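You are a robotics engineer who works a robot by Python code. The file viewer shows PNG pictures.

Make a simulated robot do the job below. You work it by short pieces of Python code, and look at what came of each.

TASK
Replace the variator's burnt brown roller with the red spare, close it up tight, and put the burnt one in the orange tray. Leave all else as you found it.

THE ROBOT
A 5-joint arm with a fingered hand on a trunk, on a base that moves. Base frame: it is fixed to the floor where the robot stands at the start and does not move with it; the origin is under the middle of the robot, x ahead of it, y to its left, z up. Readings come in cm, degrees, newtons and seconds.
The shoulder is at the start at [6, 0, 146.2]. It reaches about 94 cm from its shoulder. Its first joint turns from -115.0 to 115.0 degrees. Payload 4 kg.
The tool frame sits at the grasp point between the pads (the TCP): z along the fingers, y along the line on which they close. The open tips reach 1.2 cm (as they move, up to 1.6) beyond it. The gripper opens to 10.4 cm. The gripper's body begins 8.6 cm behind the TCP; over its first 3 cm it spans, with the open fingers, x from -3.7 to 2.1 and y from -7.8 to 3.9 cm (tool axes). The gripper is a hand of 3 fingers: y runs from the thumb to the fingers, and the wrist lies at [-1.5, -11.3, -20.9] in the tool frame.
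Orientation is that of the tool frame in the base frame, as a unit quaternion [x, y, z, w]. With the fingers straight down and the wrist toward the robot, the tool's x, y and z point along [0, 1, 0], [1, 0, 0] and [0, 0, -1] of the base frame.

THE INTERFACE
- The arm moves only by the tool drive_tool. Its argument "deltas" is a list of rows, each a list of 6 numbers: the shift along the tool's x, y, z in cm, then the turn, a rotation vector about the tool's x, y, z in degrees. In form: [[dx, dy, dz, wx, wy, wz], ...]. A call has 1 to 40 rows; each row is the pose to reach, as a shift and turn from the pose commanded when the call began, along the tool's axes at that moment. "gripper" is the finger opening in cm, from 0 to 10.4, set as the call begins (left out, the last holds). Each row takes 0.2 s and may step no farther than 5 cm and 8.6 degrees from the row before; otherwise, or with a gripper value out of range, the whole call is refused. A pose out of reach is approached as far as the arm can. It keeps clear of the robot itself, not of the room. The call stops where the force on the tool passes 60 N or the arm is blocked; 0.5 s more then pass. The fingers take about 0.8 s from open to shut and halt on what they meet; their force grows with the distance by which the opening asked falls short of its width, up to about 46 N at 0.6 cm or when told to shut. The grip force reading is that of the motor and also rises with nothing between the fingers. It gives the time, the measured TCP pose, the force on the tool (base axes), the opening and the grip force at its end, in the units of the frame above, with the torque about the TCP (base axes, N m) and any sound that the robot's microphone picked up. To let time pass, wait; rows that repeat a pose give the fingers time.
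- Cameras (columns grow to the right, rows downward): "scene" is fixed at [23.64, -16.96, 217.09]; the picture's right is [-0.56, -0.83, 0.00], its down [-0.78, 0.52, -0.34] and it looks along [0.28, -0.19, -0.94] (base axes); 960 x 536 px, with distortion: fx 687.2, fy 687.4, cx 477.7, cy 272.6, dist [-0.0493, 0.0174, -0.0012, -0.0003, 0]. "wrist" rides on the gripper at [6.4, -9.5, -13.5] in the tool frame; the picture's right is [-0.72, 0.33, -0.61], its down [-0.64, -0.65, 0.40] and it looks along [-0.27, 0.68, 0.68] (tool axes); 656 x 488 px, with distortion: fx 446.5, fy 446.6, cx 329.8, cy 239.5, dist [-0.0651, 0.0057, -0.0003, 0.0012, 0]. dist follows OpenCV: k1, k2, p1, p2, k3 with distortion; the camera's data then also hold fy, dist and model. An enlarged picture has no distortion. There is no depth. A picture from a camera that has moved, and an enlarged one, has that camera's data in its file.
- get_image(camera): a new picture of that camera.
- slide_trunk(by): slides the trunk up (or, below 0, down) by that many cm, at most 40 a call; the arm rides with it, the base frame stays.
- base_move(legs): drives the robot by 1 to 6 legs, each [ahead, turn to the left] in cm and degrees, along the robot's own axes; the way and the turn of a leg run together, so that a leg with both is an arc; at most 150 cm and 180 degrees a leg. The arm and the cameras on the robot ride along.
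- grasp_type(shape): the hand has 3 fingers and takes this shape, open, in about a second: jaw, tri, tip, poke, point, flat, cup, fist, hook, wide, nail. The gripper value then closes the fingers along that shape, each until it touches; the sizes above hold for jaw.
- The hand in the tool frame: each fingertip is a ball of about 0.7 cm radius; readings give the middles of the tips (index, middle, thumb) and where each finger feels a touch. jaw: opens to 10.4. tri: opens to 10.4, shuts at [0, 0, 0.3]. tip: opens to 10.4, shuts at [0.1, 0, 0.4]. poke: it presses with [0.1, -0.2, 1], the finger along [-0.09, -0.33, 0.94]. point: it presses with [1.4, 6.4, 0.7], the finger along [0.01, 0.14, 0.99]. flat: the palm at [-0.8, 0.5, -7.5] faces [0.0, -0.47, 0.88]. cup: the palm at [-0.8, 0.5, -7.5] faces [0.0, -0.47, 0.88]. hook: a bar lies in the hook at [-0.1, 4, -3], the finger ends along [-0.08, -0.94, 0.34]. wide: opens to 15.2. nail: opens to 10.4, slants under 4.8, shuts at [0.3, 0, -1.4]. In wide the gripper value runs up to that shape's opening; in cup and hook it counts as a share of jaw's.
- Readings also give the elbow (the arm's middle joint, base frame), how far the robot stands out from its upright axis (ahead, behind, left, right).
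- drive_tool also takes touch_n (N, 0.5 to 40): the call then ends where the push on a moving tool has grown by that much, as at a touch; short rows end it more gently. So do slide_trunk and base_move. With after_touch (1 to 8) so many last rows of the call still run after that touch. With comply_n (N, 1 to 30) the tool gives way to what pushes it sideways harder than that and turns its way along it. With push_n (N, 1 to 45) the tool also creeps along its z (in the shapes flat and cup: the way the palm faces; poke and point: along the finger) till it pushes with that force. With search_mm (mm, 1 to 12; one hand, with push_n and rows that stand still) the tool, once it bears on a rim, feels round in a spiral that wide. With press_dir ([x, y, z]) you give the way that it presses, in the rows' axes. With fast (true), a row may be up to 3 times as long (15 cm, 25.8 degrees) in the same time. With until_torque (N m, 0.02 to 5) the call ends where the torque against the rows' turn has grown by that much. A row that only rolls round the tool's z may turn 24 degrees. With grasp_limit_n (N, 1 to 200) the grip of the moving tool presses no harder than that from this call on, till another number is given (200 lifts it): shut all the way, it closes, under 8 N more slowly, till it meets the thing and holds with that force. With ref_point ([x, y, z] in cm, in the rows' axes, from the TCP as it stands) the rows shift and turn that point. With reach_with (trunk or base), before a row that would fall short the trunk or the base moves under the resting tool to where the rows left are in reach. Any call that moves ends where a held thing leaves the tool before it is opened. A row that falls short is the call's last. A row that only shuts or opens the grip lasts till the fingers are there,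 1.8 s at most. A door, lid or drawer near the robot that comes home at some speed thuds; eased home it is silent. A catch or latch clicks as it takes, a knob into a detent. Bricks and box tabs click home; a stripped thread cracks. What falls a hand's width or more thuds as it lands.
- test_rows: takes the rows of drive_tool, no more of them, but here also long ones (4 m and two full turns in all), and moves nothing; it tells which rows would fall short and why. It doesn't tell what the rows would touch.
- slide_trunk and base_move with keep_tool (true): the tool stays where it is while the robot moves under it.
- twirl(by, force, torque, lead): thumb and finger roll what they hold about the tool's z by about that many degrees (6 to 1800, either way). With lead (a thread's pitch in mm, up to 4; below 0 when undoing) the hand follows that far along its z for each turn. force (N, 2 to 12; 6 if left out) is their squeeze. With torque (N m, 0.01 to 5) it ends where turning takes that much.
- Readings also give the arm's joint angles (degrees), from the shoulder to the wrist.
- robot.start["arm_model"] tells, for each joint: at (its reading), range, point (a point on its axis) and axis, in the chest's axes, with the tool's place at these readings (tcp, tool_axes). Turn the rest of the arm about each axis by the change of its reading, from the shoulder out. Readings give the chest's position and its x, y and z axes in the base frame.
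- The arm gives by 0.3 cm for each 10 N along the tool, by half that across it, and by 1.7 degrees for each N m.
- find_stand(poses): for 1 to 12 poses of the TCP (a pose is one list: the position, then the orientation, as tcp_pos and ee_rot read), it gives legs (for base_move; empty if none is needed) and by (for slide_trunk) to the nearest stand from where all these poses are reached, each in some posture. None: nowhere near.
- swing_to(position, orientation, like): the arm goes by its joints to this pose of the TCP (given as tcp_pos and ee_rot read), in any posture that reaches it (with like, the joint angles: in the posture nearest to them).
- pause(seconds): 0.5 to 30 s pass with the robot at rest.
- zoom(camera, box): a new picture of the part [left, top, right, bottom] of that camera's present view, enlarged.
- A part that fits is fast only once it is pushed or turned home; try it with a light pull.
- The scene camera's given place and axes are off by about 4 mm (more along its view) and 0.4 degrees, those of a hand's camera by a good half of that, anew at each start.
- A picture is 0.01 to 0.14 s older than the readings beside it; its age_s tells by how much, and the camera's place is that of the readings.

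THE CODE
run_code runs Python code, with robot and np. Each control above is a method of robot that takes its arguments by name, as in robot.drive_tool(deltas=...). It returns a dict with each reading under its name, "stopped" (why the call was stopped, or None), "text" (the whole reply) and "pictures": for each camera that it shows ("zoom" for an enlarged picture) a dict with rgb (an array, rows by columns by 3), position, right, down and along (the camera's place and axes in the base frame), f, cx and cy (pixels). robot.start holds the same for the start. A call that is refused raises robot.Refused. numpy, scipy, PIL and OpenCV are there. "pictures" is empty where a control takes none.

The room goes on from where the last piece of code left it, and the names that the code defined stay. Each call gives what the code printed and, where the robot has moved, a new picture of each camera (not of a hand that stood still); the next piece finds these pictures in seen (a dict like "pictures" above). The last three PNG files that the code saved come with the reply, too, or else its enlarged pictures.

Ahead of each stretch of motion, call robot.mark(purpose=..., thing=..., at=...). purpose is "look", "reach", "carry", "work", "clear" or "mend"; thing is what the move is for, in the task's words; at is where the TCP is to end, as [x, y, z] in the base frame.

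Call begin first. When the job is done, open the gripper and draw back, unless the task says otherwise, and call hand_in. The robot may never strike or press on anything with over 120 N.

Request:
begin()

```text
The code runs in /workdir/runs/start0.
t: 0.0
tcp_pos: [18.69, -25.65, 102.05]
ee_rot: [0.954, 0.181, 0.067, 0.231]
contact_force: [0.1, 0.7, -0.1]
ft_torque: [0.01, -0.02, 0.03]
opening: 10.37
grip_force: 0.1
shape: jaw
fingertips: [[0.65, 5.77, 0.33], [-1.1, 5.91, 0.41], [0.04, -5.94, 0.21]]
joint angles: [67.0, 92.9, 0.0, 137.4, 0.0, -115.2, 2.7]
elbow: [19.14, -30.98, 140.95]
trunk travel left (down, up): [-97.5, 1.5]
robot x, y, heading: [0.06, 0.11, -0.0]
stands out: [28.6, 28.6, 32.6, 39.3]
chest position: [-0.03, -0.08, 146.26]
chest axes: [[1.0, 0.0, 0.0], [0.0, 1.0, 0.0], [0.0, 0.0, 1.0]]
at 0 s; pictures: scene, wrist
```

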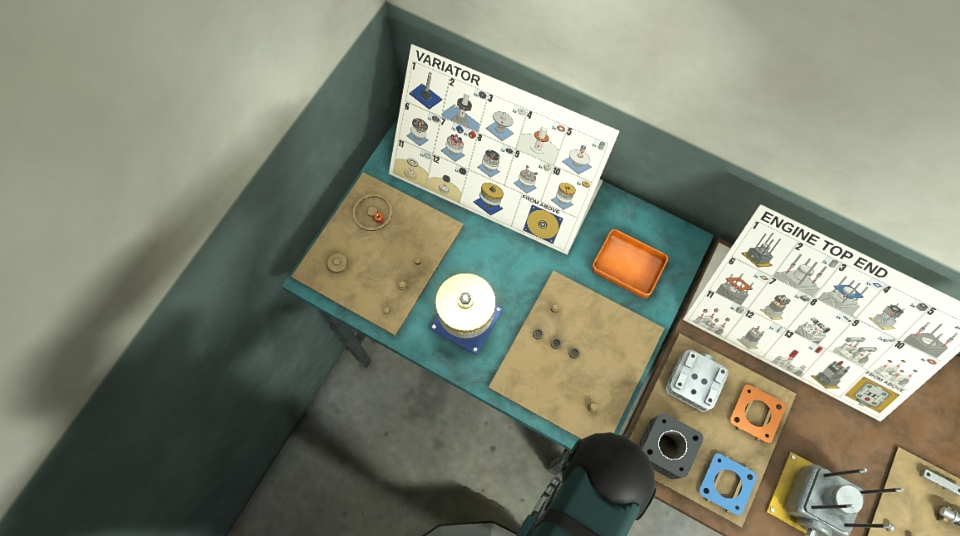

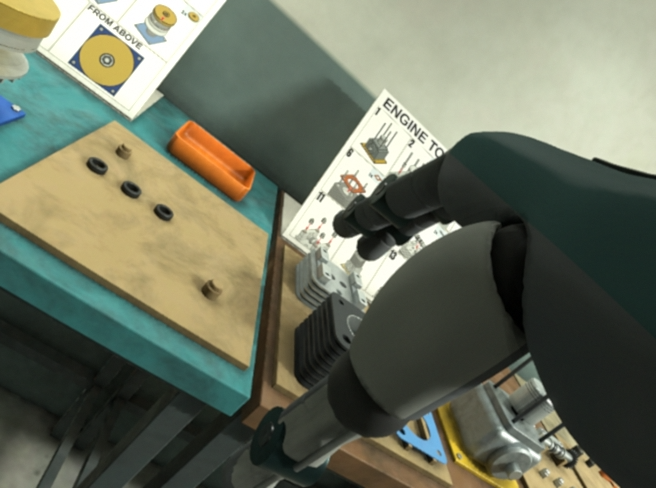

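```python
import json
print(robot.start.keys())
print(robot.start['arm_model'])
print({k:(v if k!='rgb' else v.shape) for k,v in robot.start['pictures']['scene'].items()})
from PIL import Image
def save(p,name): Image.fromarray(np.asarray(p['rgb']).astype(np.uint8)).save(name)
def zoom(cam,box,name):
    r=robot.zoom(camera=cam,box=box); p=r['pictures']['zoom']; save(p,name); return p
z1=zoom('scene',[385,35,625,260],'poster.png')
z2=zoom('scene',[410,255,520,365],'var.png')
z3=zoom('scene',[285,165,470,340],'left.png')
print({k:(v if k!='rgb' else v.shape) for k,v in z1.items()})
```

```text
dict_keys(['stopped', 'text', 't', 'tcp_pos', 'ee_rot', 'contact_force', 'ft_torque', 'opening', 'grip_force', 'shape', 'fingertips', 'joint angles', 'elbow', 'trunk travel left (down, up)', 'robot x, y, heading', 'stands out', 'chest position', 'chest axes', 'pictures', 'arm_model'])
{'at': [66.97, 92.95, 0.0, 137.43, 0.0, -115.17, 2.72], 'range': [[-112.0, 112.0], [-18.0, 155.0], [0.0, 0.0], [2.0, 147.0], [0.0, 0.0], [-115.0, 115.0], [-172.0, 172.0]], 'point': [[6.0, 0.0, -9.99], [6.0, 0.01, 0.01], [9.98, -9.35, -0.52], [19.18, -31.01, -5.47], [16.7, -25.16, -15.58], [9.43, -8.07, -30.96], [11.91, -13.89, -33.95]], 'axis': [[0.0, 0.0, -1.0], [0.9203, 0.3912, 0.0], [0.0, 0.0, 0.0], [0.9203, 0.3912, 0.0], [0.0, 0.0, 0.0], [0.9203, 0.3912, 0.0], [0.3539, -0.8327, -0.4258]], 'slides': [False, False, False, False, False, False, False], 'tcp': [18.73, -25.66, -44.11], 'tool_axes': [[0.9272, 0.3722, 0.0429], [0.311, -0.8286, 0.4655], [0.2088, -0.4183, -0.884]]}
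{'position': array([ 23.64, -16.96, 217.09]), 'right': array([-0.5571, -0.8305,  0.    ]), 'down': array([-0.7821,  0.5246, -0.3362]), 'along': array([ 0.2792, -0.1873, -0.9418]), 'f': 687.2, 'cx': 477.7, 'cy': 272.6, 'fy': 687.4, 'dist': array([-0.0493,  0.0174, -0.0012, -0.0003,  0.    ]), 'model': 'radial', 'age_s': 0.02, 'rgb': (536, 960, 3)}
{'position': array([ 23.64, -16.96, 217.09]), 'right': array([-0.5571, -0.8305,  0.    ]), 'down': array([-0.7821,  0.5246, -0.3362]), 'along': array([ 0.2792, -0.1873, -0.9418]), 'f': 1631.5, 'cx': 414.4, 'cy': 567.4, 'age_s': 0.02, 'rgb': (538, 960, 3)}
at 0 s; pictures: poster.png, var.png, left.png
```

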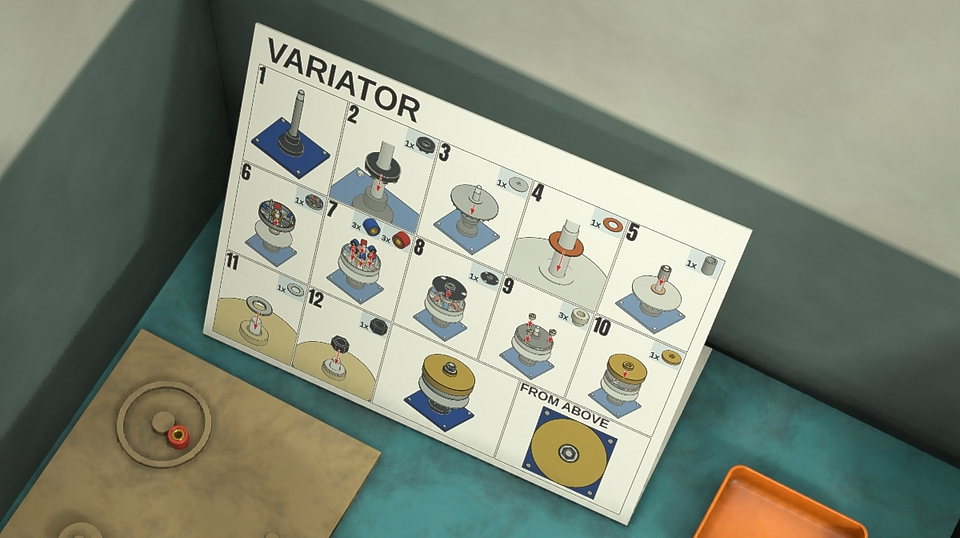

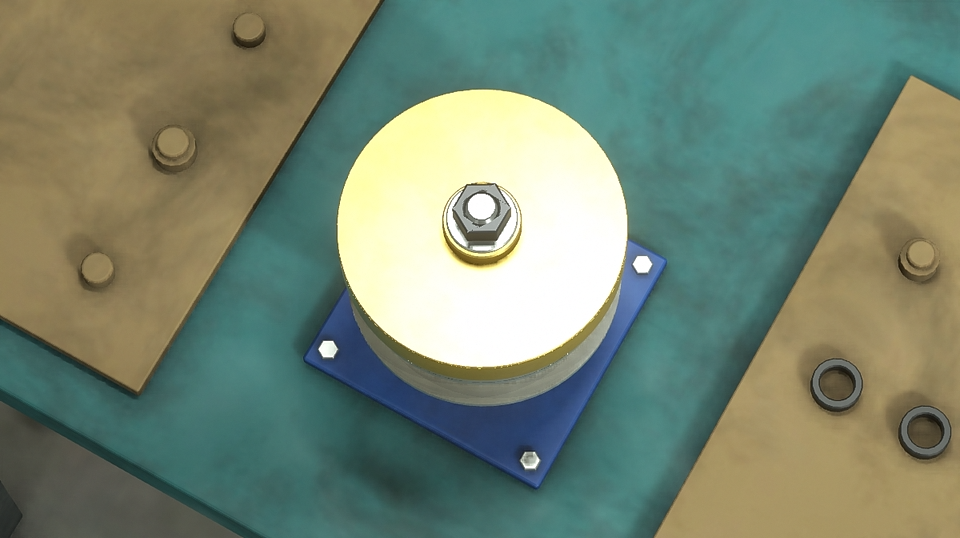

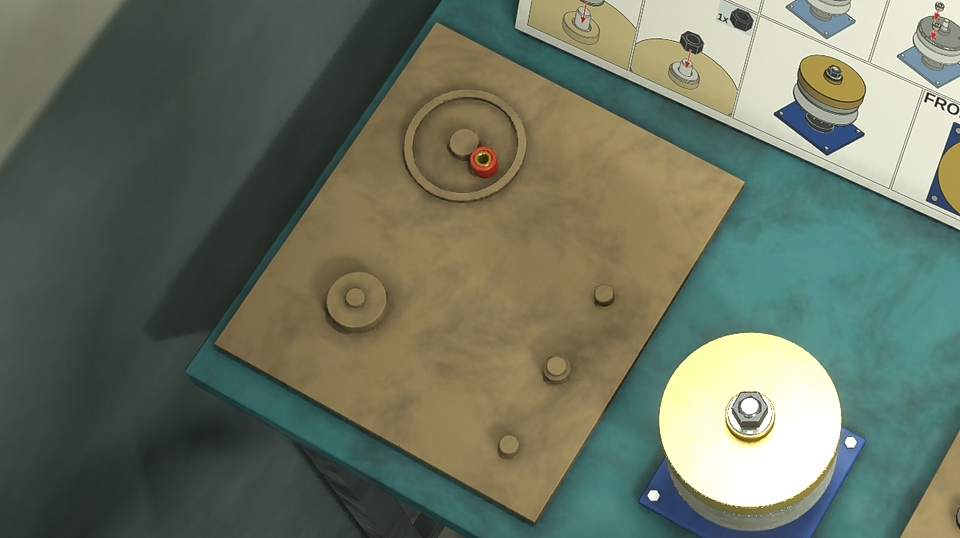

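```python
z=zoom('scene',[395,105,485,185],'p1.png')
z=zoom('scene',[465,130,605,215],'p2.png')
z=zoom('scene',[385,140,520,215],'p3.png')
```

```text
at 0 s; pictures: p1.png, p2.png, p3.png
```

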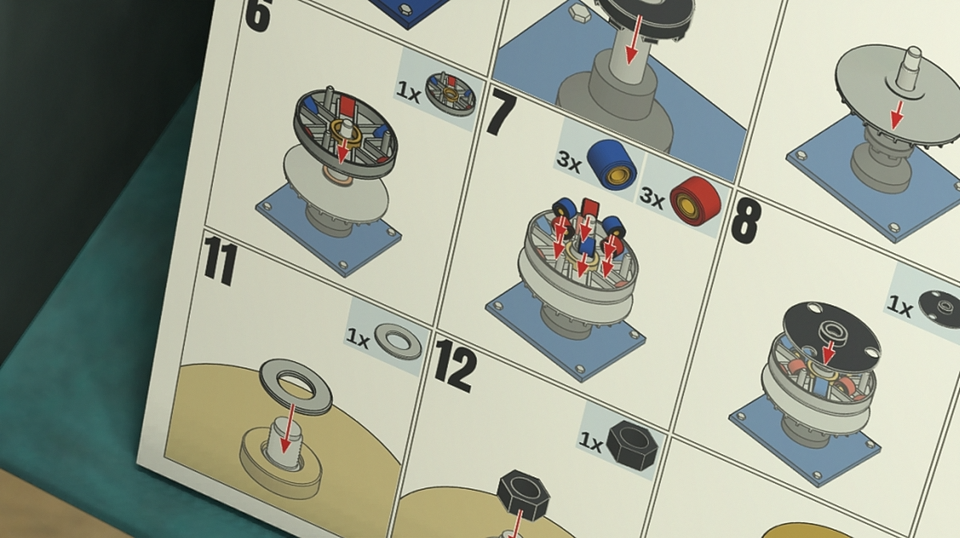

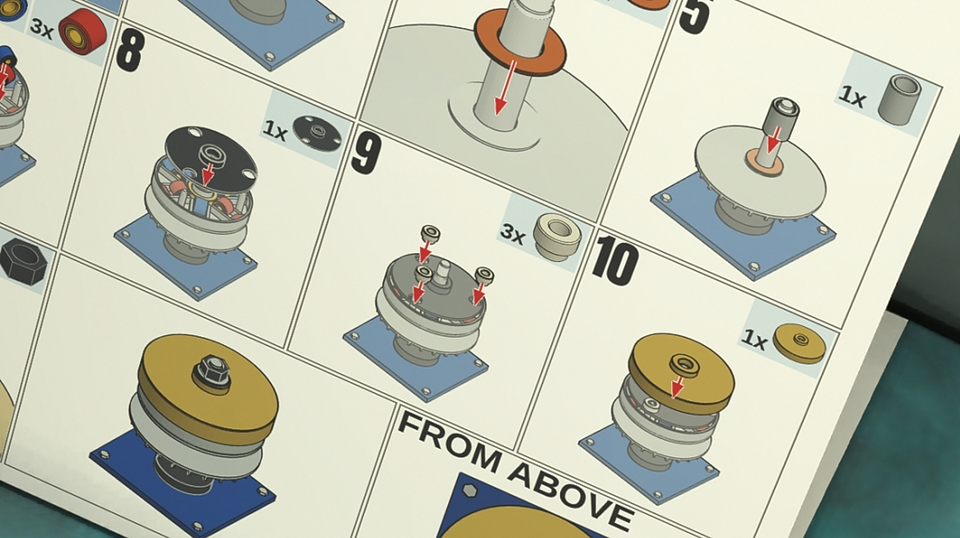

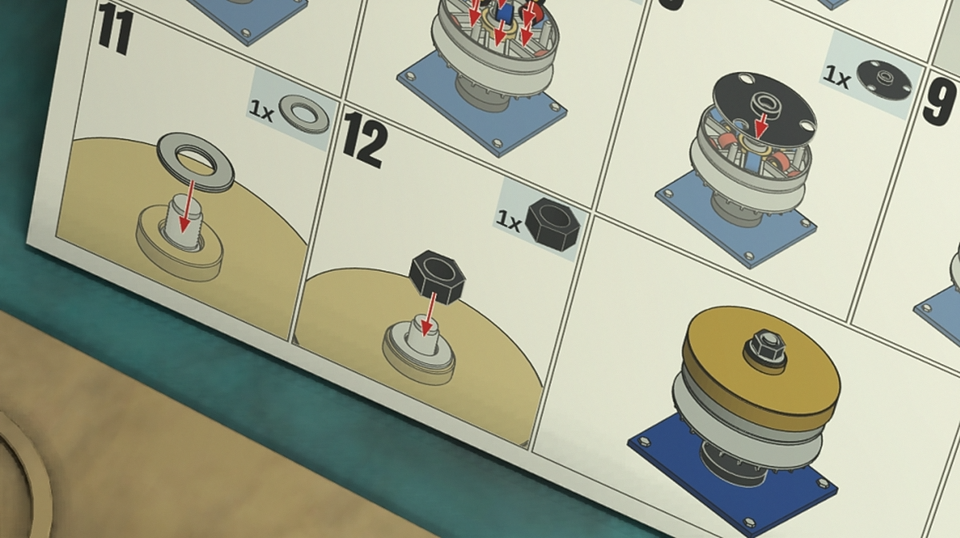

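```python
z=zoom('scene',[405,65,525,140],'p4.png')
z=zoom('scene',[485,105,610,180],'p5.png')
z=zoom('scene',[480,220,690,450],'right.png')
```

```text
at 0 s; pictures: p4.png, p5.png, right.png
```

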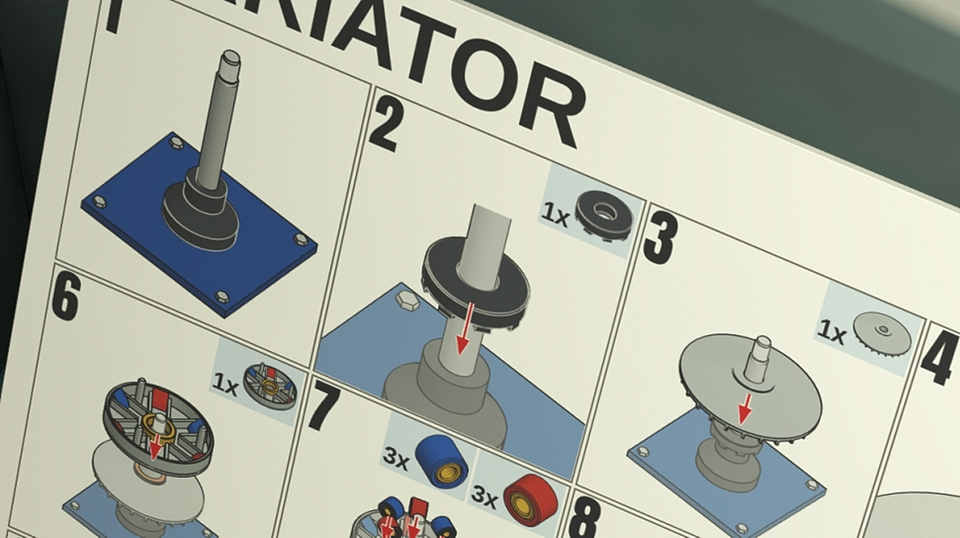

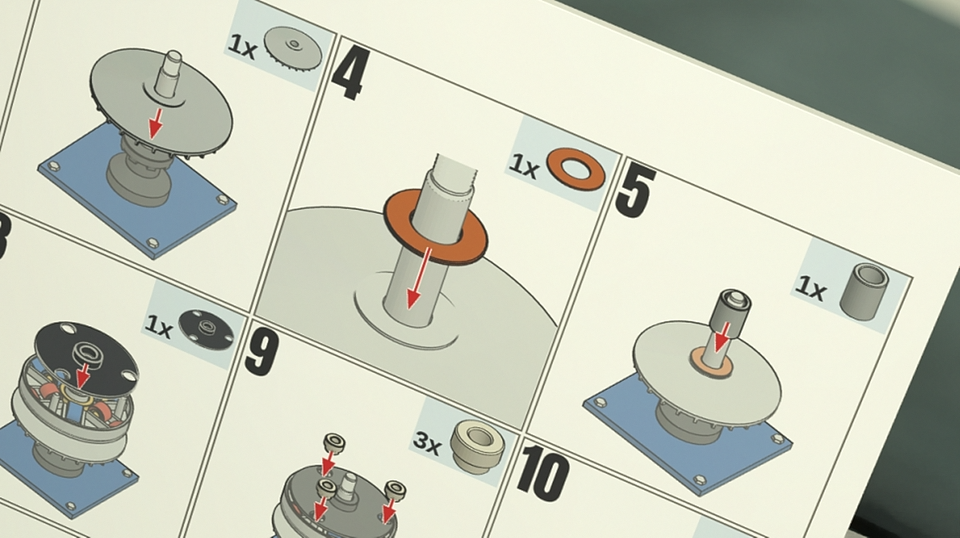

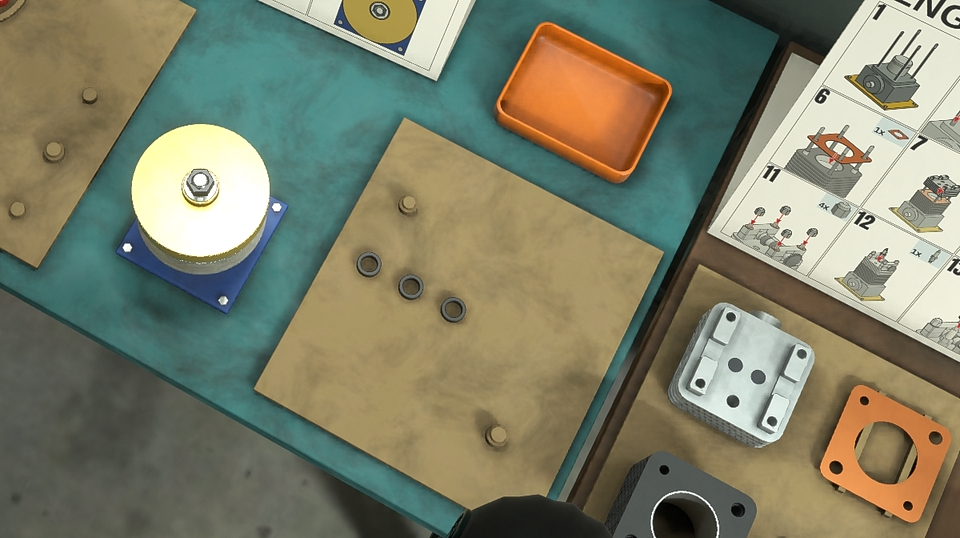

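```python
import cv2
from scipy.spatial.transform import Rotation as Rot
np.set_printoptions(precision=2,suppress=True,linewidth=160)
def ray(p,u,v):
    f=p['f']; fy=p.get('fy',f)
    if 'dist' in p and p['dist'] is not None:
        K=np.array([[f,0,p['cx']],[0,fy,p['cy']],[0,0,1.]])
        x,y=cv2.undistortPoints(np.array([[[u,v]]],float),K,np.array(p['dist'],float))[0,0]
    else: x,y=(u-p['cx'])/f,(v-p['cy'])/fy
    d=x*np.array(p['right'])+y*np.array(p['down'])+np.array(p['along'])
    return np.array(p['position'],float),d/np.linalg.norm(d)
def onz(p,u,v,z):
    o,d=ray(p,u,v); return o+d*(z-o[2])/d[2]
def tri(*obs):
    A=np.zeros((3,3));b=np.zeros(3);rs=[]
    for p,u,v in obs:
        o,d=ray(p,u,v);M=np.eye(3)-np.outer(d,d);A+=M;b+=M@o;rs.append((o,M))
    X=np.linalg.solve(A,b); return X,[round(float(np.linalg.norm(M@(X-o))),2) for o,M in rs]
def proj(p,X):
    X=np.atleast_2d(np.array(X,float))-np.array(p['position'])
    x=X@np.array(p['right']);y=X@np.array(p['down']);z=X@np.array(p['along'])
    x=x/z;y=y/z
    if 'dist' in p and p['dist'] is not None:
        k1,k2,p1,p2,k3=p['dist'];r2=x*x+y*y;s=1+k1*r2+k2*r2*r2+k3*r2**3
        x,y=x*s+2*p1*x*y+p2*(r2+2*x*x),y*s+p1*(r2+2*y*y)+2*p2*x*y
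    return np.stack([p['f']*x+p['cx'],p.get('fy',p['f'])*y+p['cy']],1)
S0=robot.start['pictures']['scene'];W0=robot.start['pictures']['wrist']
zR=z
wz=zoom('wrist',[0,100,280,310],'w1.png')
wz2=zoom('wrist',[0,0,180,135],'w2.png')
print({k:(v if k!='rgb' else v.shape) for k,v in wz.items()})
for n,a,b in [('matcorner',(404,119),(115,121)),('ring1',(369,263),(96,164)),('ring2',(411,286),(130,187)),('ring3',(453,309),(163,211)),('peg',(498,434),(213,285)),('peg2',(409,203),(124,147))]:
    print(n,tri((zR,*a),(W0,*b)))
```

```text
{'position': array([ 19.03,  -9.72, 109.92]), 'right': array([-0.69, -0.28,  0.66]), 'down': array([-0.71,  0.13, -0.69]), 'along': array([ 0.11, -0.95, -0.29]), 'f': 990.3, 'cx': 766.6, 'cy': 324.5, 'age_s': 0.043, 'rgb': (489, 656, 3)}
matcorner (array([ 54.04, -55.89,  86.33]), [0.14, 0.14])
ring1 (array([ 45.25, -45.66,  86.8 ]), [0.01, 0.01])
ring2 (array([ 41.71, -47.38,  86.92]), [0.05, 0.05])
ring3 (array([ 38.15, -49.17,  86.83]), [0.01, 0.01])
peg (array([ 27.91, -45.88,  87.38]), [0.13, 0.13])
peg2 (array([ 47.59, -51.38,  87.33]), [0.06, 0.06])
at 0 s; pictures: w1.png, w2.png
```

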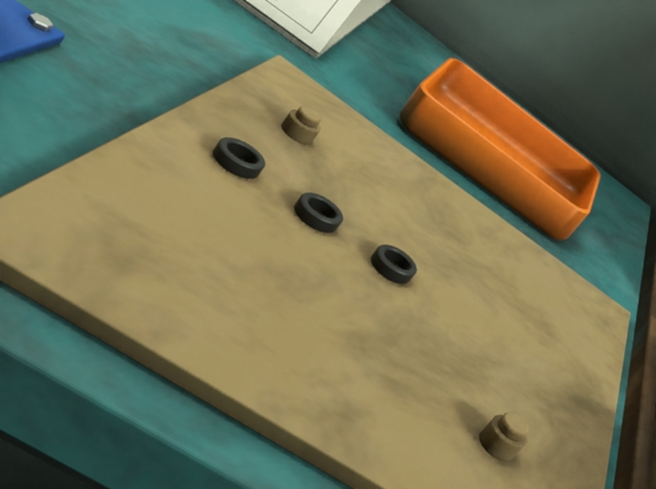

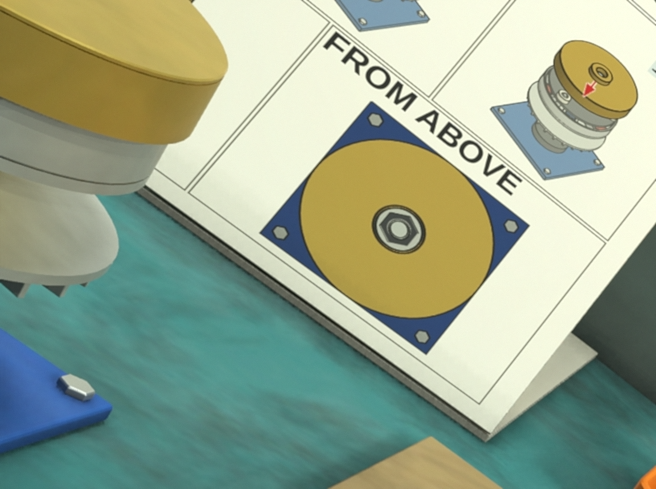

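```python
print('bolt',tri((z2,642,264),(wz2,76,384)))
print('plate corner',tri((z2,667,260),(wz2,111,406)))
for zz in (86.0,86.4):
    a=onz(z2,328,349,zz);b=onz(z2,642,264,zz);c=onz(z2,530,460,zz)
    print(a,b,c,(a+b)/2,np.linalg.norm(a-c),np.linalg.norm(b-c))
for zz in (95,97,99,101,103):
    print(zz,'shaft',onz(z2,481,206,zz),'cover',onz(z2,482.5,228,zz),np.linalg.norm(onz(z2,338,228,zz)-onz(z2,627,228,zz)),'nut',np.linalg.norm(onz(z2,453,207,zz)-onz(z2,510,207,zz)))
for n,u,v,zz in [('ring',465,145,86.8),('ringpeg',464,142,87),('red',484,158,87.7),('bigpeg',355,297,88),('p1',604,294,87),('p2',556,365,87),('p3',509,445,87),('c1',437,23,86.2),('c2',744,182,86.2),('c3',534,521,86.2),('c4',216,344,86.2),('tablecorner',187,375,85.2)]:
    print(n,onz(z3,u,v,zz))
for n,u,v,zz in [('tray',585,102,88),('tray1',545,22,88),('tray2',673,88,88),('tray3',623,183,88),('tray4',495,112,88),('c1',404,119,86.2),('c2',663,253,86.2),('c3',255,388,86.2),('edge',0,285,85.2),('edge2',440,535,85.2),('poster',437,79,85.2)]:
    print(n,onz(zR,u,v,zz))
za=zoom('scene',[350,190,400,235],'a.png')
zb=zoom('scene',[375,250,435,320],'b.png')
zc=zoom('scene',[445,280,485,315],'c.png')
```

```text
bolt (array([ 53.64, -42.13,  86.43]), [0.13, 0.13])
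plate corner (array([ 53.3 , -43.12,  86.1 ]), [0.11, 0.11])
[ 57.94 -29.57  86.  ] [ 53.83 -42.12  86.  ] [ 49.6 -33.8  86. ] [ 55.89 -35.84  86.  ] 9.354528294776255 9.334543951397185
[ 57.84 -29.53  86.4 ] [ 53.74 -42.04  86.4 ] [ 49.52 -33.75  86.4 ] [ 55.79 -35.79  86.4 ] 9.325984459869627 9.306061095492389
95 shaft [ 57.08 -36.59  95.  ] cover [ 56.32 -36.16  95.  ] 11.002632481435274 nut 2.174857300715345
97 shaft [ 56.54 -36.27  97.  ] cover [ 55.78 -35.84  97.  ] 10.822394419654039 nut 2.139230184641688
99 shaft [ 55.99 -35.95  99.  ] cover [ 55.25 -35.53  99.  ] 10.642156357872814 nut 2.103603068568051
101 shaft [ 55.44 -35.63 101.  ] cover [ 54.71 -35.21 101.  ] 10.461918296091573 nut 2.0679759524944177
103 shaft [ 54.89 -35.31 103.  ] cover [ 54.18 -34.9  103.  ] 10.281680234310345 nut 2.0323488364207742
ring [ 85.57 -32.11  86.8 ]
ringpeg [ 85.7  -32.14  87.  ]
red [ 83.6  -32.57  87.7 ]
bigpeg [ 79.63 -20.36  88.  ]
p1 [ 71.07 -34.16  87.  ]
p2 [ 68.62 -28.92  87.  ]
p3 [ 65.68 -23.54  87.  ]
c1 [ 94.95 -35.35  86.2 ]
c2 [ 72.95 -46.48  86.2 ]
c3 [ 60.71 -22.27  86.2 ]
c4 [ 82.64 -11.14  86.2 ]
tablecorner [82.24 -8.46 85.2 ]
tray [ 46.32 -69.22  88.  ]
tray1 [ 54.2  -70.95  88.  ]
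tray2 [ 43.09 -76.35  88.  ]
tray3 [ 38.74 -67.36  88.  ]
tray4 [ 49.91 -62.21  88.  ]
c1 [ 54.18 -55.85  86.2 ]
c2 [ 32.19 -66.98  86.2 ]
c3 [ 41.97 -31.84  86.2 ]
edge [ 61.39 -18.92  85.2 ]
edge2 [ 24.01 -37.66  85.2 ]
poster [ 55.84 -60.8   85.2 ]
at 0 s; pictures: a.png, b.png, c.png
```

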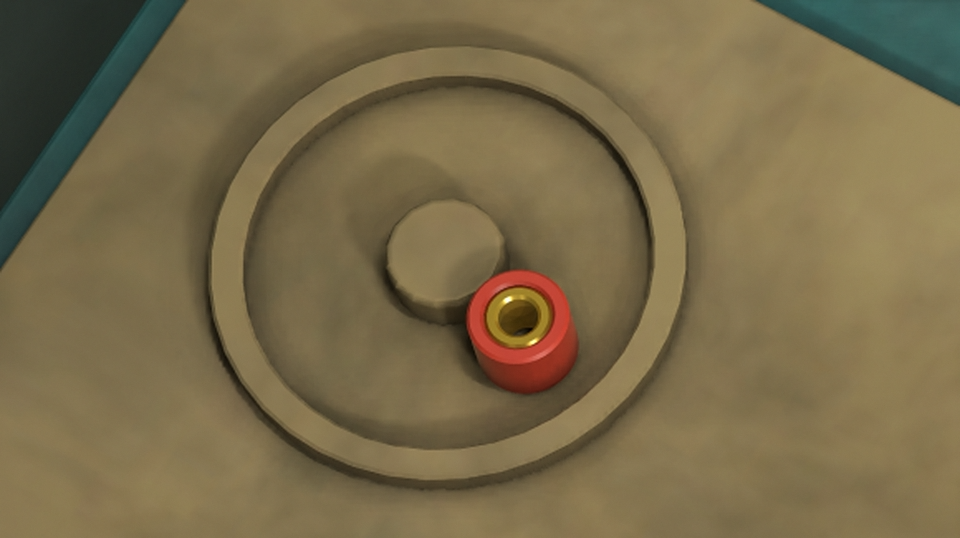

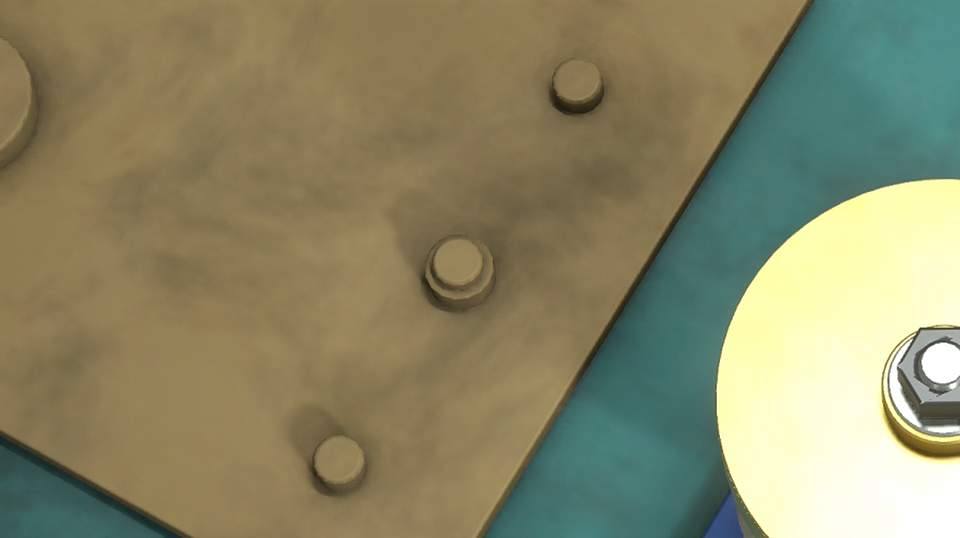

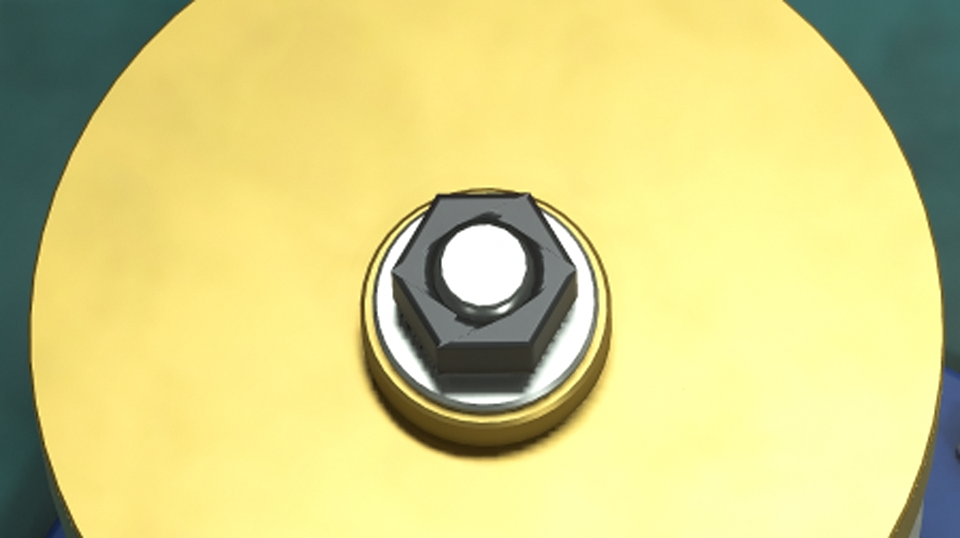

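```python
T_=np.array([0.894,0.448]);N_=np.array([0.448,-0.894])
def tn(P): return np.array([P[:2]@T_,P[:2]@N_])
for n,u,v,zz in [('wallfloor',305,415,0),('wallfloor',228,536,0),('leg',365,365,0),('base',470,522,20),('base',425,533,20),('base',515,530,20),('edge2',740,525,85),('poster top l',412,45,105),('poster top r',618,131,105),('poster bl',390,174,85.3),('poster br',568,253,85.3)]:
    P=onz(S0,u,v,zz);print(n,P,tn(P))
AM=robot.start['arm_model']
def fk_chest(q):
    R=np.eye(3);t=np.zeros(3);pts=[]
    for i in range(7):
        ax=np.array(AM['axis'][i]);p=np.array(AM['point'][i])
        pts.append(R@p+t)
        if np.linalg.norm(ax)<0.5: continue
        Ri=Rot.from_rotvec(ax/np.linalg.norm(ax)*np.radians(q[i]-AM['at'][i])).as_matrix()
        t=t+R@(p-Ri@p);R=R@Ri
    return R@np.array(AM['tcp'])+t,R@np.array(AM['tool_axes']).T,pts
print(fk_chest([0,90,0,90,0,0,0]))
R0=Rot.from_quat(robot.start['ee_rot']).as_matrix();print(R0.T)
TA=np.array(AM['tool_axes'])
print('roll axis in tool',TA@np.array(AM['axis'][6]),'wrist in tool',TA@(np.array(AM['point'][5])-np.array(AM['tcp'])),TA@(np.array(AM['point'][6])-np.array(AM['tcp'])))
print(robot.start['text'])
zd=zoom('scene',[200,300,680,536],'d.png')
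```

```text
wallfloor [78.77 11.33  0.  ] [75.49 25.16]
wallfloor [60.13 48.31  0.  ] [ 75.4  -16.25]
leg [ 82.   -12.58   0.  ] [67.67 47.98]
base [ 23.55 -14.4   20.  ] [14.61 23.43]
base [27.96 -2.73 20.  ] [23.77 14.96]
base [ 15.05 -23.36  20.  ] [ 2.99 27.63]
edge2 [ -4.58 -55.74  85.  ] [-29.07  47.78]
poster top l [103.7  -55.04 105.  ] [68.04 95.67]
poster top r [ 65.61 -76.83 105.  ] [24.24 98.08]
poster bl [ 91.88 -40.04  85.3 ] [64.21 76.96]
poster br [ 55.91 -61.    85.3 ] [22.65 79.58]
(array([ 40.14,   1.51, -62.72]), array([[-0. ,  0.8, -0.6],
       [ 1. , -0. , -0. ],
       [ 0. , -0.6, -0.8]]), [array([ 6.  ,  0.  , -9.99]), array([5.99, 0.  , 0.01]), array([16.18,  0.  ,  0.  ]), array([39.93, -0.  , -3.73]), array([ 43.67,   0.  , -15.07]), array([ 43.67,  -0.  , -39.18]), array([ 43.66,   0.  , -46.18])])
[[ 0.93  0.38  0.04]
 [ 0.31 -0.83  0.46]
 [ 0.21 -0.42 -0.88]]
roll axis in tool [-0.   0.6  0.8] wrist in tool [ -1.51 -11.35 -20.92] [ -1.51  -7.14 -15.33]
t: 0.0
tcp_pos: [18.69, -25.65, 102.05]
ee_rot: [0.954, 0.181, 0.067, 0.231]
contact_force: [0.1, 0.7, -0.1]
ft_torque: [0.01, -0.02, 0.03]
opening: 10.37
grip_force: 0.1
shape: jaw
fingertips: [[0.65, 5.77, 0.33], [-1.1, 5.91, 0.41], [0.04, -5.94, 0.21]]
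joint angles: [67.0, 92.9, 0.0, 137.4, 0.0, -115.2, 2.7]
elbow: [19.14, -30.98, 140.95]
trunk travel left (down, up): [-97.5, 1.5]
robot x, y, heading: [0.06, 0.11, -0.0]
stands out: [28.6, 28.6, 32.6, 39.3]
chest position: [-0.03, -0.08, 146.26]
chest axes: [[1.0, 0.0, 0.0], [0.0, 1.0, 0.0], [0.0, 0.0, 1.0]]
at 0 s; pictures: d.png
```

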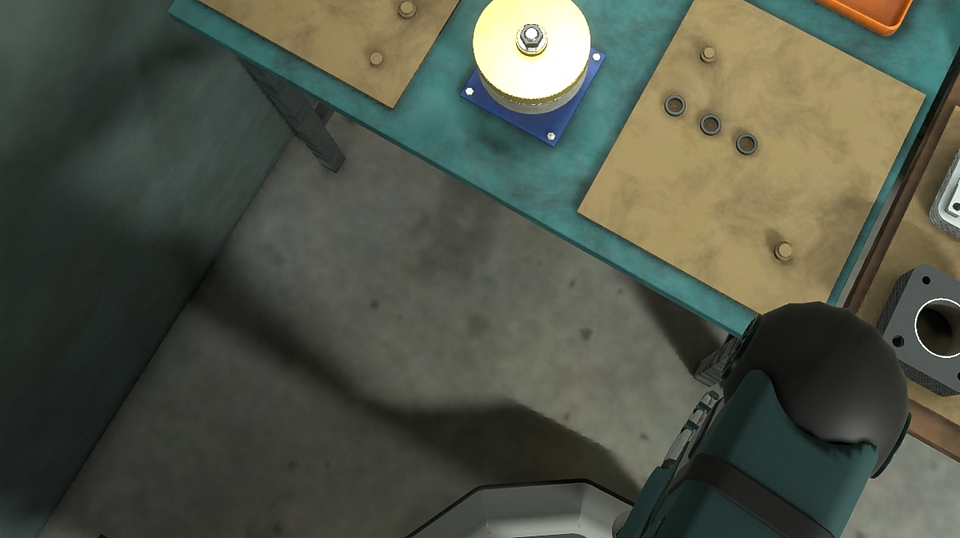

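```python
from scipy.optimize import brentq
ST={'r':robot.start}
def show(r,keys=('stopped','t','tcp_pos','ee_rot','contact_force','ft_torque','opening','grip_force','fingertips')):
    print(r['text'])
robot.mark(purpose='reach',thing="variator's nut",at=[55.8,-35.8,103])
r=robot.base_move(legs=[[32,12]]);ST['r']=r;show(r)
```

```text
t: 3.3
tcp_pos: [23.38, -25.18, 102.17]
ee_rot: [0.952, 0.191, 0.069, 0.23]
contact_force: [1.5, 0.7, 0.3]
ft_torque: [0.01, 0.01, -0.02]
opening: 10.37
grip_force: 0.1
shape: jaw
fingertips: [[0.65, 5.77, 0.33], [-1.1, 5.91, 0.41], [0.04, -5.94, 0.21]]
joint angles: [67.0, 92.9, 0.0, 137.4, 0.0, -115.2, 2.7]
elbow: [23.89, -30.6, 140.68]
trunk travel left (down, up): [-97.5, 1.5]
robot x, y, heading: [3.96, -0.18, 1.4]
stands out: [28.6, 28.6, 32.6, 39.3]
chest position: [3.95, -0.06, 146.27]
chest axes: [[0.9997, 0.0249, 0.0], [-0.0249, 0.9997, 0.0], [0.0, 0.0, 1.0]]
stops so far: 1
stopped in leg 1: the robot was blocked (the scanner: something stands in the base's way); the commanded pose is now the measured one
at 3 s; pictures: scene, wrist
```

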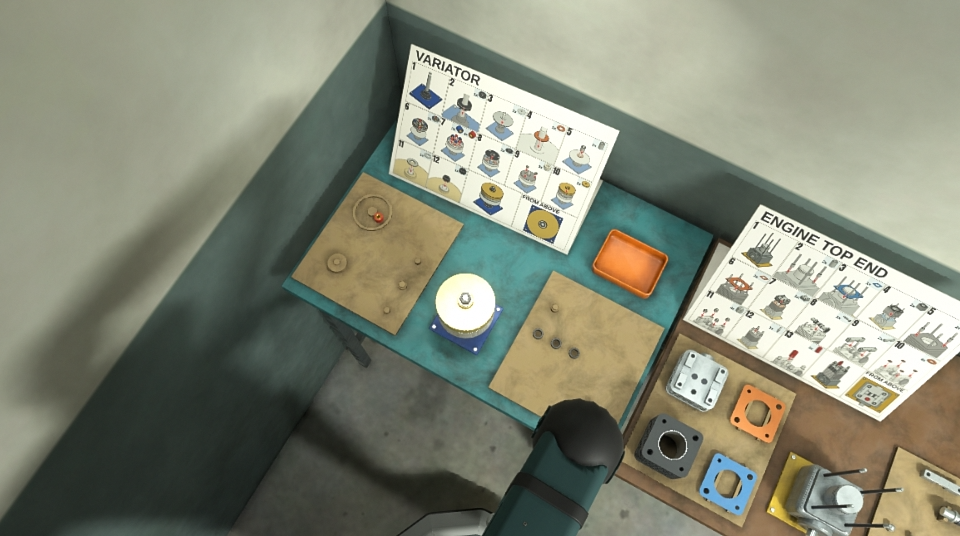

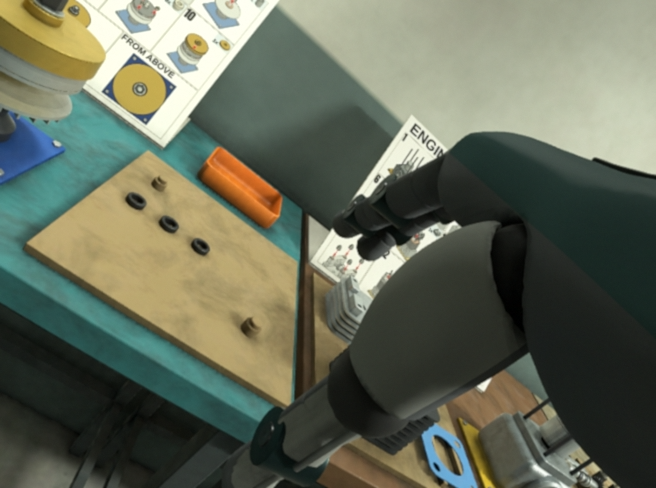

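```python
S1=seen['scene'];W1=seen['wrist']
zd=zoom('scene',[200,300,680,536],'d.png')
ze=zoom('wrist',[0,250,320,488],'e.png')
zf=zoom('wrist',[0,0,160,190],'f.png')
```

```text
at 3 s; pictures: d.png, e.png, f.png
```

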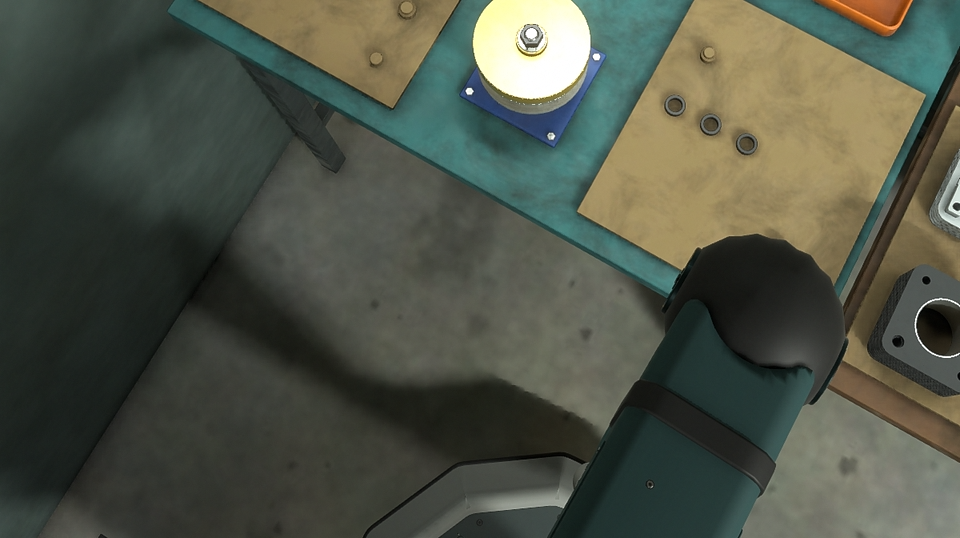

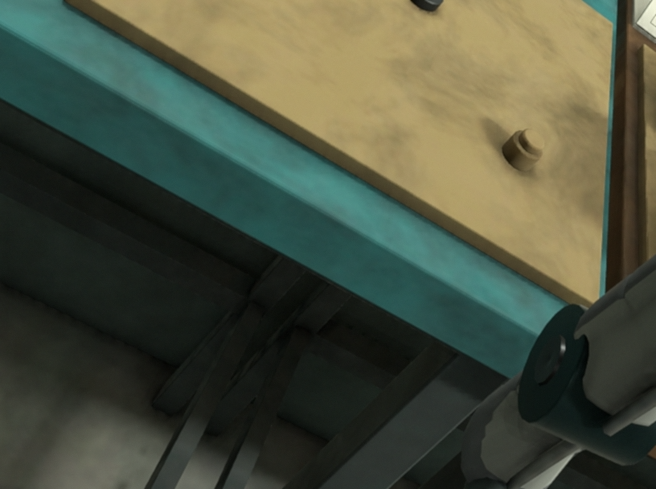

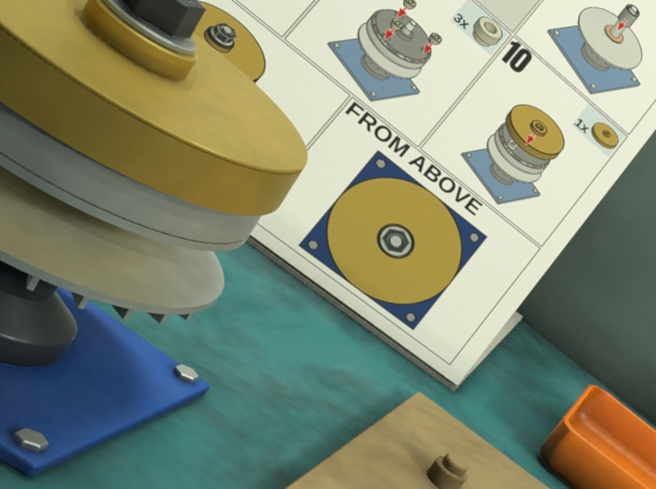

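```python
for zz in (5,15,25):
    print(zz,[ (onz(zd,u,v,zz)[:2]-np.array([3.96,-0.1])).round(1).tolist() for u,v in [(365,535),(458,462),(560,453),(585,461)]])
for zz in (0,20,45,75,90): print(zz,onz(zd,100,535,zz))
zg=zoom('scene',[215,491,295,536],'g.png')
zh=zoom('scene',[370,446,530,536],'h.png')
Rd=lambda az:Rot.from_matrix(np.array([[-np.sin(az),np.cos(az),0],[np.cos(az),np.sin(az),0],[0,0,-1]]).T).as_quat().tolist()
print(robot.find_stand(poses=[[55.8,-35.8,99]+Rd(np.radians(-36))])['text'])
print(robot.find_stand(poses=[[83.6,-32.6,87]+Rd(np.radians(-23))])['text'])
```

```text
5 [[27.6, 11.2], [28.5, -5.4], [21.2, -18.6], [18.2, -21.0]]
15 [[27.2, 9.8], [28.1, -5.9], [21.1, -18.5], [18.3, -20.9]]
25 [[26.8, 8.5], [27.7, -6.5], [21.0, -18.4], [18.3, -20.7]]
0 [53.65 44.39  0.  ]
20 [50.89 38.74 20.  ]
45 [47.43 31.67 45.  ]
75 [43.29 23.2  75.  ]
90 [41.21 18.96 90.  ]
legs: [[-7.5, 0.0]]
by: -10.0
legs: [[0.0, -26.6], [16.77, 0.0], [0.0, 11.6]]
by: -20.0
at 3 s; pictures: scene, wrist, g.png, h.png
```

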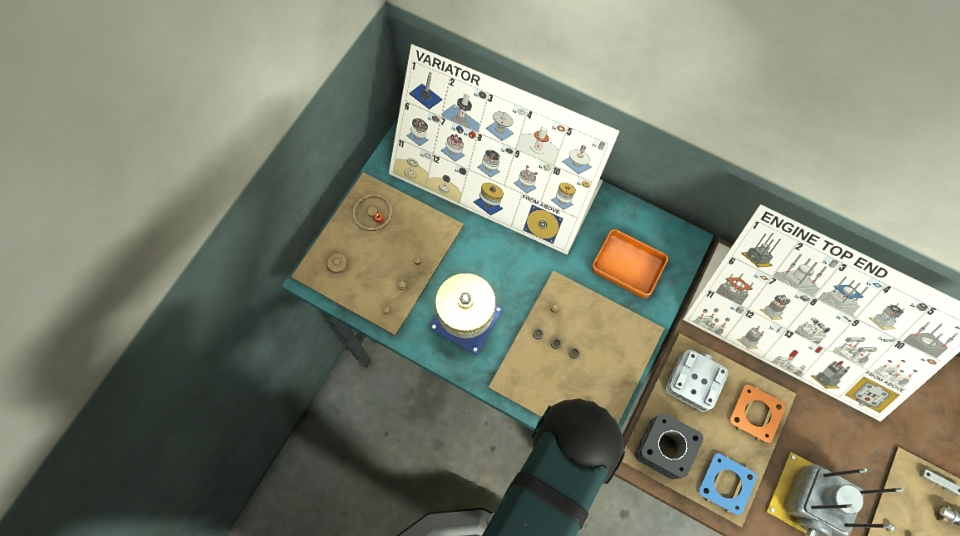

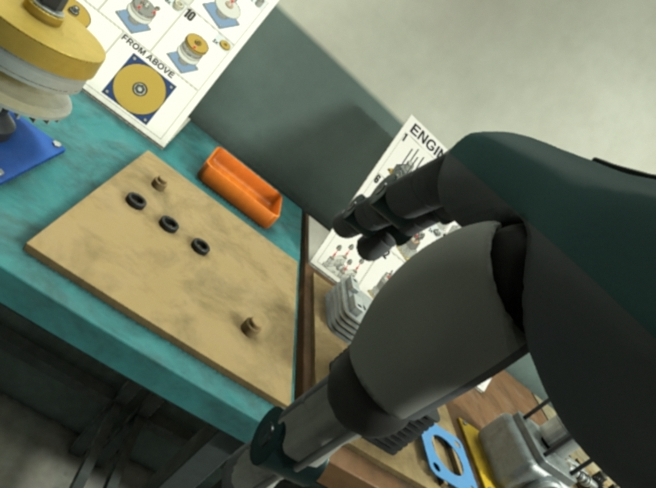

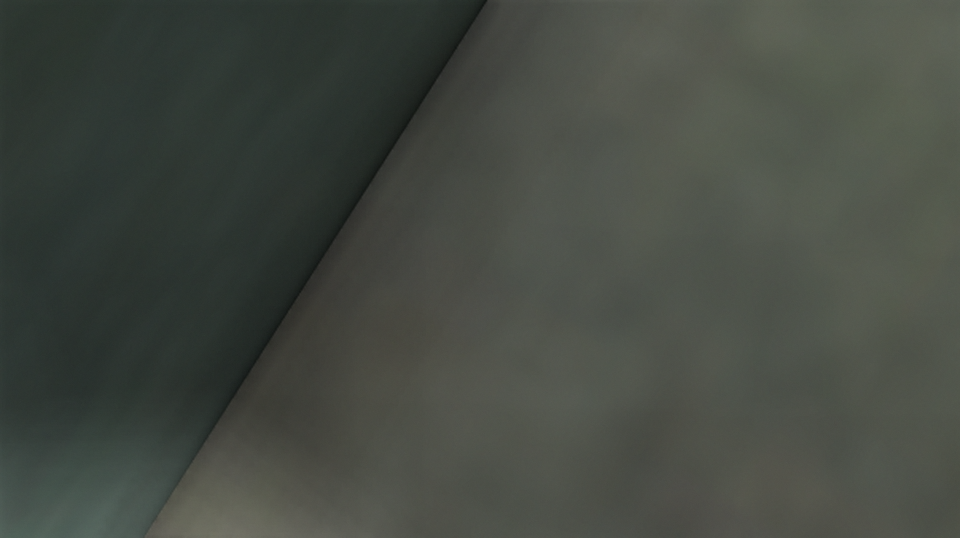

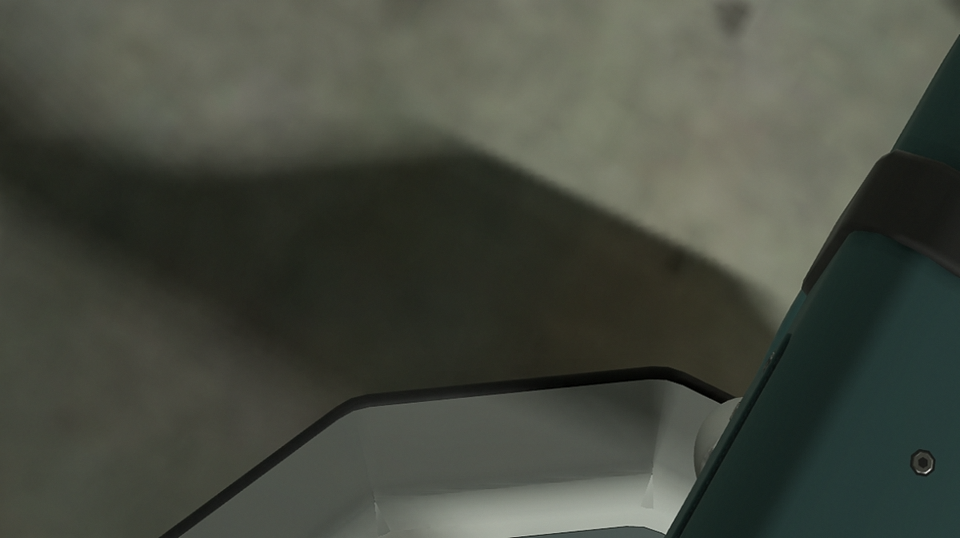

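```python
from scipy.interpolate import CubicSpline
from scipy.spatial.transform import Slerp
RA=np.array([0,0.602,0.7986]);WR=np.array([-1.51,-11.35,-20.92])
def shoulder():
    r=ST['r'];h=np.radians(r['robot x, y, heading'][2]);c=np.array(r['chest position'])
    return np.array([c[0]+6*np.cos(h),c[1]+6*np.sin(h),c[2]])
def Rfrom(zd,az):
    zd=np.array(zd,float);zd/=np.linalg.norm(zd)
    R=np.array([[-np.sin(az),np.cos(az),0],[np.cos(az),np.sin(az),0],[0,0,-1]]).T
    a=np.cross([0,0,-1.],zd);s=np.linalg.norm(a)
    if s>1e-9: R=Rot.from_rotvec(a/s*np.arctan2(s,-zd[2])).as_matrix()@R
    return R
def resid(p,R):
    w=p+R@WR-ST['sh'];a=R@RA;w2=w[:2]/np.linalg.norm(w[:2]);return w2[0]*a[1]-w2[1]*a[0]
def Rfeas(p,zd=(0,0,-1)):
    p=np.array(p,float);d=p-ST['sh'];a0=np.arctan2(d[1],d[0])
    az=np.linspace(a0-1.6,a0+1.6,33);f=[resid(p,Rfrom(zd,a)) for a in az]
    c=[i for i in range(32) if f[i]*f[i+1]<=0];i=min(c,key=lambda i:abs(i-15.5))
    return Rfrom(zd,brentq(lambda a:resid(p,Rfrom(zd,a)),az[i],az[i+1]))
def meas():
    r=ST['r'];return np.array(r['tcp_pos'],float),Rot.from_quat(r['ee_rot']).as_matrix()
def sync(): ST['cmd']=meas()
def rows_of(poses):
    p0,R0=ST['cmd']
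    return [list(map(float,np.r_[R0.T@(p-p0),np.degrees(Rot.from_matrix(R0.T@R).as_rotvec())])) for p,R in poses]
def brief(r):
    p,R=meas()
    print('t',r['t'],'tcp',p,'z',np.round(R[:,2],3).tolist(),'yaz %.1f'%np.degrees(np.arctan2(R[1,1],R[0,1])),'F',r['contact_force'],'T',r['ft_torque'],'open',r['opening'],'grip',r['grip_force'])
    skip=('t:','tcp_pos','ee_rot','contact_force','ft_torque','opening','grip_force','shape','elbow','trunk travel','robot x','stands out','chest')
    for l in r['text'].split('\n'):
        if not l.startswith(skip): print('   ',l)
def drive(poses,**kw):
    r=robot.drive_tool(deltas=rows_of(poses),**kw);ST['r']=r
    if r['stopped'] or 'push_n' in kw or 'comply_n' in kw: sync()
    else: ST['cmd']=poses[-1]
    brief(r);return r
def path(wps,zd=None,step=3.0,nmin=2):
    """smooth path from the commanded pose through wps; zd = finger direction at the end"""
    p0,R0=ST['cmd'];P=np.array([p0]+[np.array(w,float) for w in wps])
    z0=R0[:,2];z1=np.array((0,0,-1) if zd is None else zd,float);z1/=np.linalg.norm(z1)
    # corner cutting (Chaikin) keeps the path inside the waypoints' hull
    for _ in range(4):
        if len(P)<3: break
        Q=[P[0]]
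        for i in range(len(P)-1):
            a,b=P[i],P[i+1];L=np.linalg.norm(b-a);f=min(0.25,3.0/max(L,1e-6))
            if i>0: Q.append(a+(b-a)*f)
            if i<len(P)-2: Q.append(b-(b-a)*f)
        Q.append(P[-1]);P=np.array(Q)
    s=np.r_[0,np.cumsum(np.linalg.norm(np.diff(P,axis=0),axis=1))];L=s[-1]
    ang=np.degrees(Rot.from_matrix(R0.T@Rfeas(P[-1],z1)).magnitude())
    n=max(nmin,int(np.ceil(1.5*L/step)),int(np.ceil(1.5*ang/6.5)));n=min(n,40)
    out=[]
    for k in range(1,n+1):
        u=k/n;u=u*u*(3-2*u)
        p=np.array([np.interp(u*L,s,P[:,j]) for j in range(3)]) if L>1e-6 else P[-1]
        z=z0*(1-u)+z1*u
        out.append((p,Rfeas(p,z)))
    return out
def test(poses): print(robot.test_rows(deltas=rows_of(poses))['text'])
ST['sh']=shoulder();print(ST['sh']);sync()
print(resid(*meas()))
# nut height from both cameras
print('shaft/nut',[proj(zf,[55.8,-35.8,zz]).round().tolist() for zz in (97,98,99,100)])
ps=path([[42,-31,107],[55.8,-35.8,104.5]])
print(len(ps));test(ps)
```

```text
[  9.95   0.09 146.27]
-0.0077927731953348345
shaft/nut [[[121.0, 46.0]], [[136.0, 18.0]], [[151.0, -10.0]], [[167.0, -38.0]]]
18
every row is in reach
fingertips at the last pose, as now bent (base frame): [[60.7, -39.0, 104.2], [59.7, -40.4, 104.1], [51.3, -32.0, 104.3]]
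at 3 s; pictures: scene, wrist
```

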